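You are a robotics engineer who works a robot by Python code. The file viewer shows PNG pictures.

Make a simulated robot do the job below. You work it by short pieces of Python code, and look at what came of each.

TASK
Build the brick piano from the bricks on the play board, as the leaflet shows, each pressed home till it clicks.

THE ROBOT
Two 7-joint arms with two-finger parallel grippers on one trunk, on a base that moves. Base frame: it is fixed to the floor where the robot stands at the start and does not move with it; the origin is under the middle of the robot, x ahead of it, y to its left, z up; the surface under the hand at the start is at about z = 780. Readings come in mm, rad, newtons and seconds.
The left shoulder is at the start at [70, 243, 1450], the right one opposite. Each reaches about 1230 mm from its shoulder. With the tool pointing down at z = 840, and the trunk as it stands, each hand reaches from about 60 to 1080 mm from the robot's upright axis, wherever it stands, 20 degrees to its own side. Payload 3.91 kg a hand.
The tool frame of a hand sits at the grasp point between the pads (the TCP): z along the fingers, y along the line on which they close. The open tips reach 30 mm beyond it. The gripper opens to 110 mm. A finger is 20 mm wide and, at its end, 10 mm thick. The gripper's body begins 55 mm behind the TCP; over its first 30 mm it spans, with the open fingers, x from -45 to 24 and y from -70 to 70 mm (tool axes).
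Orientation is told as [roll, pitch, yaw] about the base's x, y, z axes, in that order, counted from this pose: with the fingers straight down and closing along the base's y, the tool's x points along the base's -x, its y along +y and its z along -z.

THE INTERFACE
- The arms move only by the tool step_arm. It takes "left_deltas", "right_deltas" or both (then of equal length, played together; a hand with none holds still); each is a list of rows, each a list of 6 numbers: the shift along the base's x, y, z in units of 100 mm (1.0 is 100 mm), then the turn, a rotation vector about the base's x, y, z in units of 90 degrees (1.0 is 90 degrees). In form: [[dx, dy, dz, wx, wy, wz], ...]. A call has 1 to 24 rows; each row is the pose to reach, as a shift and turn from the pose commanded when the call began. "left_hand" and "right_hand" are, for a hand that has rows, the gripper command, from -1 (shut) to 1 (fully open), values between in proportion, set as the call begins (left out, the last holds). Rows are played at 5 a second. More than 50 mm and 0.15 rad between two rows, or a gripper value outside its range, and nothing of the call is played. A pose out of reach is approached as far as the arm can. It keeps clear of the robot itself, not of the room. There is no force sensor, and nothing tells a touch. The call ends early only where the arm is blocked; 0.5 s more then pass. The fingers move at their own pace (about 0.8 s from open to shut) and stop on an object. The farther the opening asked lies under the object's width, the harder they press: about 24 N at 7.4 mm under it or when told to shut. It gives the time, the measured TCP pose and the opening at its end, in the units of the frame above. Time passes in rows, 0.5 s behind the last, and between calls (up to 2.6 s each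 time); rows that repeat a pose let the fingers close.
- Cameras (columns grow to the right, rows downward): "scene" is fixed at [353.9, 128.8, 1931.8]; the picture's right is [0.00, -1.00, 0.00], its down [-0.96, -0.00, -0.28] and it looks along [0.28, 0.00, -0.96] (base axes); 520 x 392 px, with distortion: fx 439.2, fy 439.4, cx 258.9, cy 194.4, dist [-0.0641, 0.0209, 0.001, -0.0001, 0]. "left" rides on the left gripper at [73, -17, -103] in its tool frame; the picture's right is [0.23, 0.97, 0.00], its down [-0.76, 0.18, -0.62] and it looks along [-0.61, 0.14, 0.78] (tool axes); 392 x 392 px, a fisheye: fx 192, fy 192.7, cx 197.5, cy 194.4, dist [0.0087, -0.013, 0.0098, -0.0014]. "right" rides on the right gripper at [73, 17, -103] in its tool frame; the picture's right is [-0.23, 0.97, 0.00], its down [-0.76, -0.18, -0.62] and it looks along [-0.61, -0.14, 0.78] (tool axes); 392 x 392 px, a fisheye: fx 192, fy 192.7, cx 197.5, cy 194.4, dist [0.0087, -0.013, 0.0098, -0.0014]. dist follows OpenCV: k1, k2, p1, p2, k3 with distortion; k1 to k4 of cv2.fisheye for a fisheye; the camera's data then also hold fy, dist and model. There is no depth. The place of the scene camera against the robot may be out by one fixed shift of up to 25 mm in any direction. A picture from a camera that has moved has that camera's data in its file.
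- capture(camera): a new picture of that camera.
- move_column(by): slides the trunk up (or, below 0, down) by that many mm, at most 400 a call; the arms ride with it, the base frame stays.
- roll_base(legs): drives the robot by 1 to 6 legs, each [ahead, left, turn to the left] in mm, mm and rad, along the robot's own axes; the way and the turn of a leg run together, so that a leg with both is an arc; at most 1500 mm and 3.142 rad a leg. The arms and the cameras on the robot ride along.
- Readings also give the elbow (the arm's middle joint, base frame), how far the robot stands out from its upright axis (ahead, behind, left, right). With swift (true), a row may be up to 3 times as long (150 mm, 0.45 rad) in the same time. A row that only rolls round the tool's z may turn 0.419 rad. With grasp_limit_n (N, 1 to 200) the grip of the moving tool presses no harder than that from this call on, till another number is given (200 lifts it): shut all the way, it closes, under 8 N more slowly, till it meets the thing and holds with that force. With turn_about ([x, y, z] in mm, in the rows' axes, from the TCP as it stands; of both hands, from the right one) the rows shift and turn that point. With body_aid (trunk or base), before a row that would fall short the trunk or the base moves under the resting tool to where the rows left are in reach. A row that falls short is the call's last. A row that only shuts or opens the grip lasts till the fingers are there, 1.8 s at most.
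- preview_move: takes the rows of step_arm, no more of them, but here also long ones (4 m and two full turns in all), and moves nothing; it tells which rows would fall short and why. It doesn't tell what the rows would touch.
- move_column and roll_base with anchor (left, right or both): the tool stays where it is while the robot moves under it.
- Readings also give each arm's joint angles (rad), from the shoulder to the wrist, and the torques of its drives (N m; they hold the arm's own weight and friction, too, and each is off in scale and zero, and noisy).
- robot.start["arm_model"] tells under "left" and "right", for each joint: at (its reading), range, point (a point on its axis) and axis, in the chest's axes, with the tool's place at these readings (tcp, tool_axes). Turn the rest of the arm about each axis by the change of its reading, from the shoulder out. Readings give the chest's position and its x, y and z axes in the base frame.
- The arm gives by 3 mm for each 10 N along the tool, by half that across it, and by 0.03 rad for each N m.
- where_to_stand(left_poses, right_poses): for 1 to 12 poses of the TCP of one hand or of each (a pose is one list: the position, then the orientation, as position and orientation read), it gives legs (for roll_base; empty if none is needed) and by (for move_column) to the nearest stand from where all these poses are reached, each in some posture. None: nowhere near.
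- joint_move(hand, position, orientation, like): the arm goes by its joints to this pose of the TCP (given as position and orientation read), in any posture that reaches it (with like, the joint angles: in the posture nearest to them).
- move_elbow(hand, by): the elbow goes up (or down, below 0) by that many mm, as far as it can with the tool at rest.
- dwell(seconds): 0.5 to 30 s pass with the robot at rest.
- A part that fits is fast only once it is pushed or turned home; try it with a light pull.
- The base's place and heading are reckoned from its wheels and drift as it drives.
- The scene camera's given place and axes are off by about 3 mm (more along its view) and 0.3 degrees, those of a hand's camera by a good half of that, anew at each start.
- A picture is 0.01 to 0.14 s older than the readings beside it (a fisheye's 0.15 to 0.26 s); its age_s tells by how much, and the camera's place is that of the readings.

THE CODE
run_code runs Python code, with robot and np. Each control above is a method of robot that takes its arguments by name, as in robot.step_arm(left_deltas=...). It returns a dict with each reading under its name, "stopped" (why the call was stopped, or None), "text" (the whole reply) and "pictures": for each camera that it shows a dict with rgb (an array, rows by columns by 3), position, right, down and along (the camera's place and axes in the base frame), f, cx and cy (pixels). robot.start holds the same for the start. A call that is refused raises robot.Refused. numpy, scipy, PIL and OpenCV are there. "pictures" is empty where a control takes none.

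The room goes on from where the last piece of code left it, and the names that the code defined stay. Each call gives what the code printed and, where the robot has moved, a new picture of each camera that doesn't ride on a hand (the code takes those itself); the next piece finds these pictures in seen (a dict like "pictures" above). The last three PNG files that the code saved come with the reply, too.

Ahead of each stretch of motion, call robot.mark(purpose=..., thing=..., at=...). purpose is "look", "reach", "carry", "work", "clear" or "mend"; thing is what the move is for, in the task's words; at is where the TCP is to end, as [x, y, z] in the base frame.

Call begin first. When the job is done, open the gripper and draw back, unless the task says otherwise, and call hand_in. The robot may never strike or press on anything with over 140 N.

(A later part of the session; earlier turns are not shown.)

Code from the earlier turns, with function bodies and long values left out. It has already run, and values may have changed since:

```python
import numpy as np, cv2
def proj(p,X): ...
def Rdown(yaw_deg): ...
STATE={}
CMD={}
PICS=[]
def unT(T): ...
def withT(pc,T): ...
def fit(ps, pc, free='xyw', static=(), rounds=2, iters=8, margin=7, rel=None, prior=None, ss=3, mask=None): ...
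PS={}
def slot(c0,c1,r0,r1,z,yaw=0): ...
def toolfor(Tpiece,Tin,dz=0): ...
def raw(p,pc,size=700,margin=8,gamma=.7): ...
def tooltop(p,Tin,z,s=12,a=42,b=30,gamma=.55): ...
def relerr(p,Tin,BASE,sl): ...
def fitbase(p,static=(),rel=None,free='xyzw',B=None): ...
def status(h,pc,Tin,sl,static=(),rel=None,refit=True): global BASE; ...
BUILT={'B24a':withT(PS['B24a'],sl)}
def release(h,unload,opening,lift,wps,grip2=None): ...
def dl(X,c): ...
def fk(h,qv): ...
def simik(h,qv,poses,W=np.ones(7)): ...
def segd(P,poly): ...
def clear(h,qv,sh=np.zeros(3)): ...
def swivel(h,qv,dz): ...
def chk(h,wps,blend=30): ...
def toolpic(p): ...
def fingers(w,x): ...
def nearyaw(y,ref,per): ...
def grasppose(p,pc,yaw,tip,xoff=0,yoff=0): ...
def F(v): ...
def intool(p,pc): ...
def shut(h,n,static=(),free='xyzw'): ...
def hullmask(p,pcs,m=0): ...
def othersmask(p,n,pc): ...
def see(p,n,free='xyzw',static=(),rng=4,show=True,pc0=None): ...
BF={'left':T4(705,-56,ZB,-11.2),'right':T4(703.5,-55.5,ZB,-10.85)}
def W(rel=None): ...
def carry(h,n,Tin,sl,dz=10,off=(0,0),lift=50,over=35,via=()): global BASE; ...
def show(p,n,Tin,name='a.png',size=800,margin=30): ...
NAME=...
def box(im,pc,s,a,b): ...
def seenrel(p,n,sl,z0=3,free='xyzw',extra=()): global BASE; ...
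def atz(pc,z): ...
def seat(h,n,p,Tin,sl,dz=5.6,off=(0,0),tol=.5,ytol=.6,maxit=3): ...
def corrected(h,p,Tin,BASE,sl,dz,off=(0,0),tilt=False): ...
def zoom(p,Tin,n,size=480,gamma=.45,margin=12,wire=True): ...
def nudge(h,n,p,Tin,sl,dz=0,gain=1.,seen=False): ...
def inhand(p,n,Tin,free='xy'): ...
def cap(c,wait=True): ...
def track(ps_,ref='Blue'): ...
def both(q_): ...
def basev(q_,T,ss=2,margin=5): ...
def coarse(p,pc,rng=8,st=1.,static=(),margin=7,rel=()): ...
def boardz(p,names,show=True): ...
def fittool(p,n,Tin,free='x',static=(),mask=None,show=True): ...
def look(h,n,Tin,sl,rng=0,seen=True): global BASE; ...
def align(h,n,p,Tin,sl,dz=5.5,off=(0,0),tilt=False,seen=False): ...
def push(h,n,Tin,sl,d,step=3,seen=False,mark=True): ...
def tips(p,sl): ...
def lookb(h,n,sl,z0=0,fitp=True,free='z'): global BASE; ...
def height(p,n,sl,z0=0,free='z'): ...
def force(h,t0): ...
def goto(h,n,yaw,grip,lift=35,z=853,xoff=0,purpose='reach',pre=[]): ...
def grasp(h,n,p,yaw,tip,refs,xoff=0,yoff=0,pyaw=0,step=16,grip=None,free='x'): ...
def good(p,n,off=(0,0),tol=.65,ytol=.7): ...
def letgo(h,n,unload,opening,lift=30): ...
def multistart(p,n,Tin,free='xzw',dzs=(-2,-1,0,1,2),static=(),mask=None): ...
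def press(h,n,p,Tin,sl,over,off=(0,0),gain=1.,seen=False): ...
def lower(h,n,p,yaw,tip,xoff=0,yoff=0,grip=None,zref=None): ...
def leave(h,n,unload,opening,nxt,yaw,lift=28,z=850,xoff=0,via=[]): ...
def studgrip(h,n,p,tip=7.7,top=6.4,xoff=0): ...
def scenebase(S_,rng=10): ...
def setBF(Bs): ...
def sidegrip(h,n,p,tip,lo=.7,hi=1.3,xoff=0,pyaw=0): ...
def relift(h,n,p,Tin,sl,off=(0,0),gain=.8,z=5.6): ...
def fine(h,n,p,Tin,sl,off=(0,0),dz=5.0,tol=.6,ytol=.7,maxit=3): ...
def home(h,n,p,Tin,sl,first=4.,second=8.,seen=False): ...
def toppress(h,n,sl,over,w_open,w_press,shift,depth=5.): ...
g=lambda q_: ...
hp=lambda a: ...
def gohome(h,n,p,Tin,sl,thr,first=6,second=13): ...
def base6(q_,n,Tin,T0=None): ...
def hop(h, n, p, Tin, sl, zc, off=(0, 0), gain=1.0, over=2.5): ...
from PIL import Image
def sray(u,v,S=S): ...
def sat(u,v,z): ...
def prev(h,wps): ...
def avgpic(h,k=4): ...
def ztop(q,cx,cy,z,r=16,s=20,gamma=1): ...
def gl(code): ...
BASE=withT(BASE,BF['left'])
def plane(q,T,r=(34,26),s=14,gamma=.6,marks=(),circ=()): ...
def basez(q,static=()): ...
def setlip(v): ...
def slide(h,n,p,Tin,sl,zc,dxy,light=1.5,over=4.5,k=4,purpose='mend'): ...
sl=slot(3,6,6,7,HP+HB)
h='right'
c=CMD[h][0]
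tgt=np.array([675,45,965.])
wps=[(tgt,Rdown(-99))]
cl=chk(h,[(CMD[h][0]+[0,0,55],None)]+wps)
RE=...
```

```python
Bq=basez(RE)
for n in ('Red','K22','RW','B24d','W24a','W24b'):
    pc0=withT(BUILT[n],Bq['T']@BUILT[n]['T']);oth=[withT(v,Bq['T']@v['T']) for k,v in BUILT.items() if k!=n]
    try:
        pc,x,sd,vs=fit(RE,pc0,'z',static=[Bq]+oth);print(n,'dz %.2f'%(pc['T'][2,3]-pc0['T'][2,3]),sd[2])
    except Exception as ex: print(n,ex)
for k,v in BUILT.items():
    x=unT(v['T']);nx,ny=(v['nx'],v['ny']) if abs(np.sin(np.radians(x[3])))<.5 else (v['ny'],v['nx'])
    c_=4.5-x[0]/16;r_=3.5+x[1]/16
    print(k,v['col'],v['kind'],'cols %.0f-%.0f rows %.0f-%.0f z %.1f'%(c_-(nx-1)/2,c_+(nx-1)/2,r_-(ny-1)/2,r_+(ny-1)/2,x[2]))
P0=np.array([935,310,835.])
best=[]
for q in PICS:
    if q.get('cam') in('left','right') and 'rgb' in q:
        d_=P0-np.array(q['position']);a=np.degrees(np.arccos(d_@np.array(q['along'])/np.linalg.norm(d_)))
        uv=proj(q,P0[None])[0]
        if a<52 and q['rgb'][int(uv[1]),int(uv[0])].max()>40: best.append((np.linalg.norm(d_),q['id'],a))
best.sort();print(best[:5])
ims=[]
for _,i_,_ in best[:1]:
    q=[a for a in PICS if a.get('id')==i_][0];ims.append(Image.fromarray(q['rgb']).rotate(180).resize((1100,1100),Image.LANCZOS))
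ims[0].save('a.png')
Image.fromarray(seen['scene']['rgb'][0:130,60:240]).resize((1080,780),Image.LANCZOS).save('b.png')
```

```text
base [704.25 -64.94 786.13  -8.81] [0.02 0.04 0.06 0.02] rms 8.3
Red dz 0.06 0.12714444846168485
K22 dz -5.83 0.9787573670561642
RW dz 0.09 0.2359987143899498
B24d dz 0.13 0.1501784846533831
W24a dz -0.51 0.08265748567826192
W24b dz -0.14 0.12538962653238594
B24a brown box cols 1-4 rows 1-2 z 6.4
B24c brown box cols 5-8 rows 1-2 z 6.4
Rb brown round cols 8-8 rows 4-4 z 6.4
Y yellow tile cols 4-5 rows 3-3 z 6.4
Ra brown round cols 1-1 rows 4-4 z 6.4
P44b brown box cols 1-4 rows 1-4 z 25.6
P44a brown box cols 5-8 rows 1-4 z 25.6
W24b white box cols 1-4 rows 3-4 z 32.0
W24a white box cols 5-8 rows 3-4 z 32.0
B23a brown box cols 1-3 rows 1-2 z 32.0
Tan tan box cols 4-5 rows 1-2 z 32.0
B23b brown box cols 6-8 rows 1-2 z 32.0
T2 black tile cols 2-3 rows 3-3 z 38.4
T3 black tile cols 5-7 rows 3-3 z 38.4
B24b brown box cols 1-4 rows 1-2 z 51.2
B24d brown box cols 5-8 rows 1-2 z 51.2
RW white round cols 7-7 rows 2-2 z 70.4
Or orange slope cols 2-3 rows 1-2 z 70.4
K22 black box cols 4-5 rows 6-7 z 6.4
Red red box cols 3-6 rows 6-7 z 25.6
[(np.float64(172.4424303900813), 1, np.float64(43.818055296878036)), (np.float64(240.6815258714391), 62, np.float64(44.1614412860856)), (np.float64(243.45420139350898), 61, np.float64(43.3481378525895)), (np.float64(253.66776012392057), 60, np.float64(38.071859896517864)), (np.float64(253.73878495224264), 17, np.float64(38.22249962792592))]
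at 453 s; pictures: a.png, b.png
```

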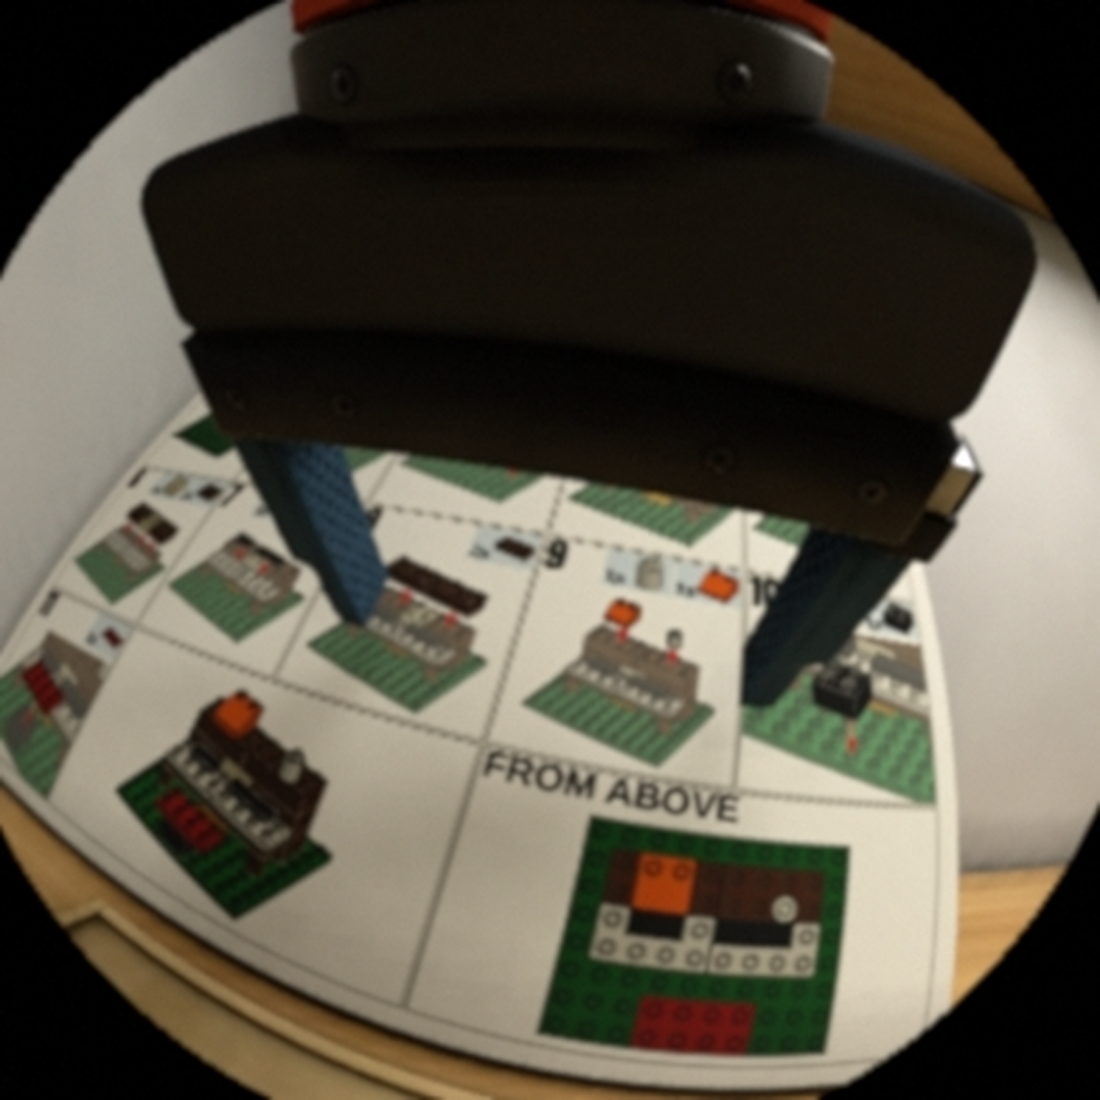

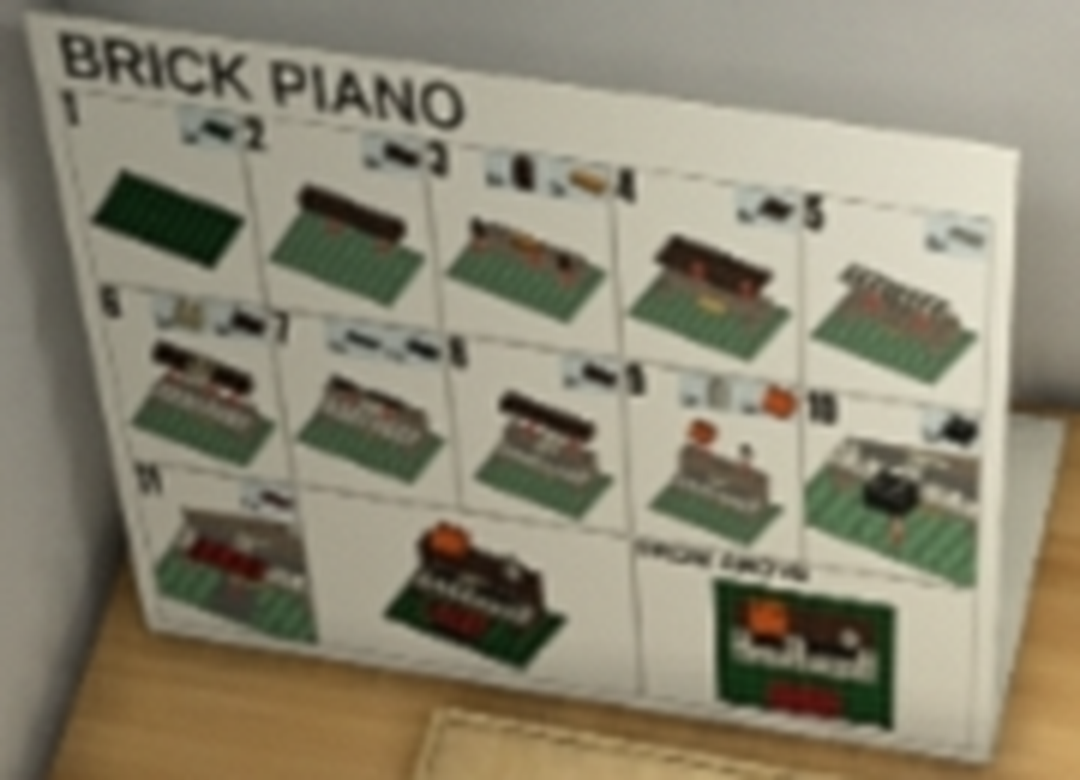

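Request:
hand_in()

```text
Handed in.
```

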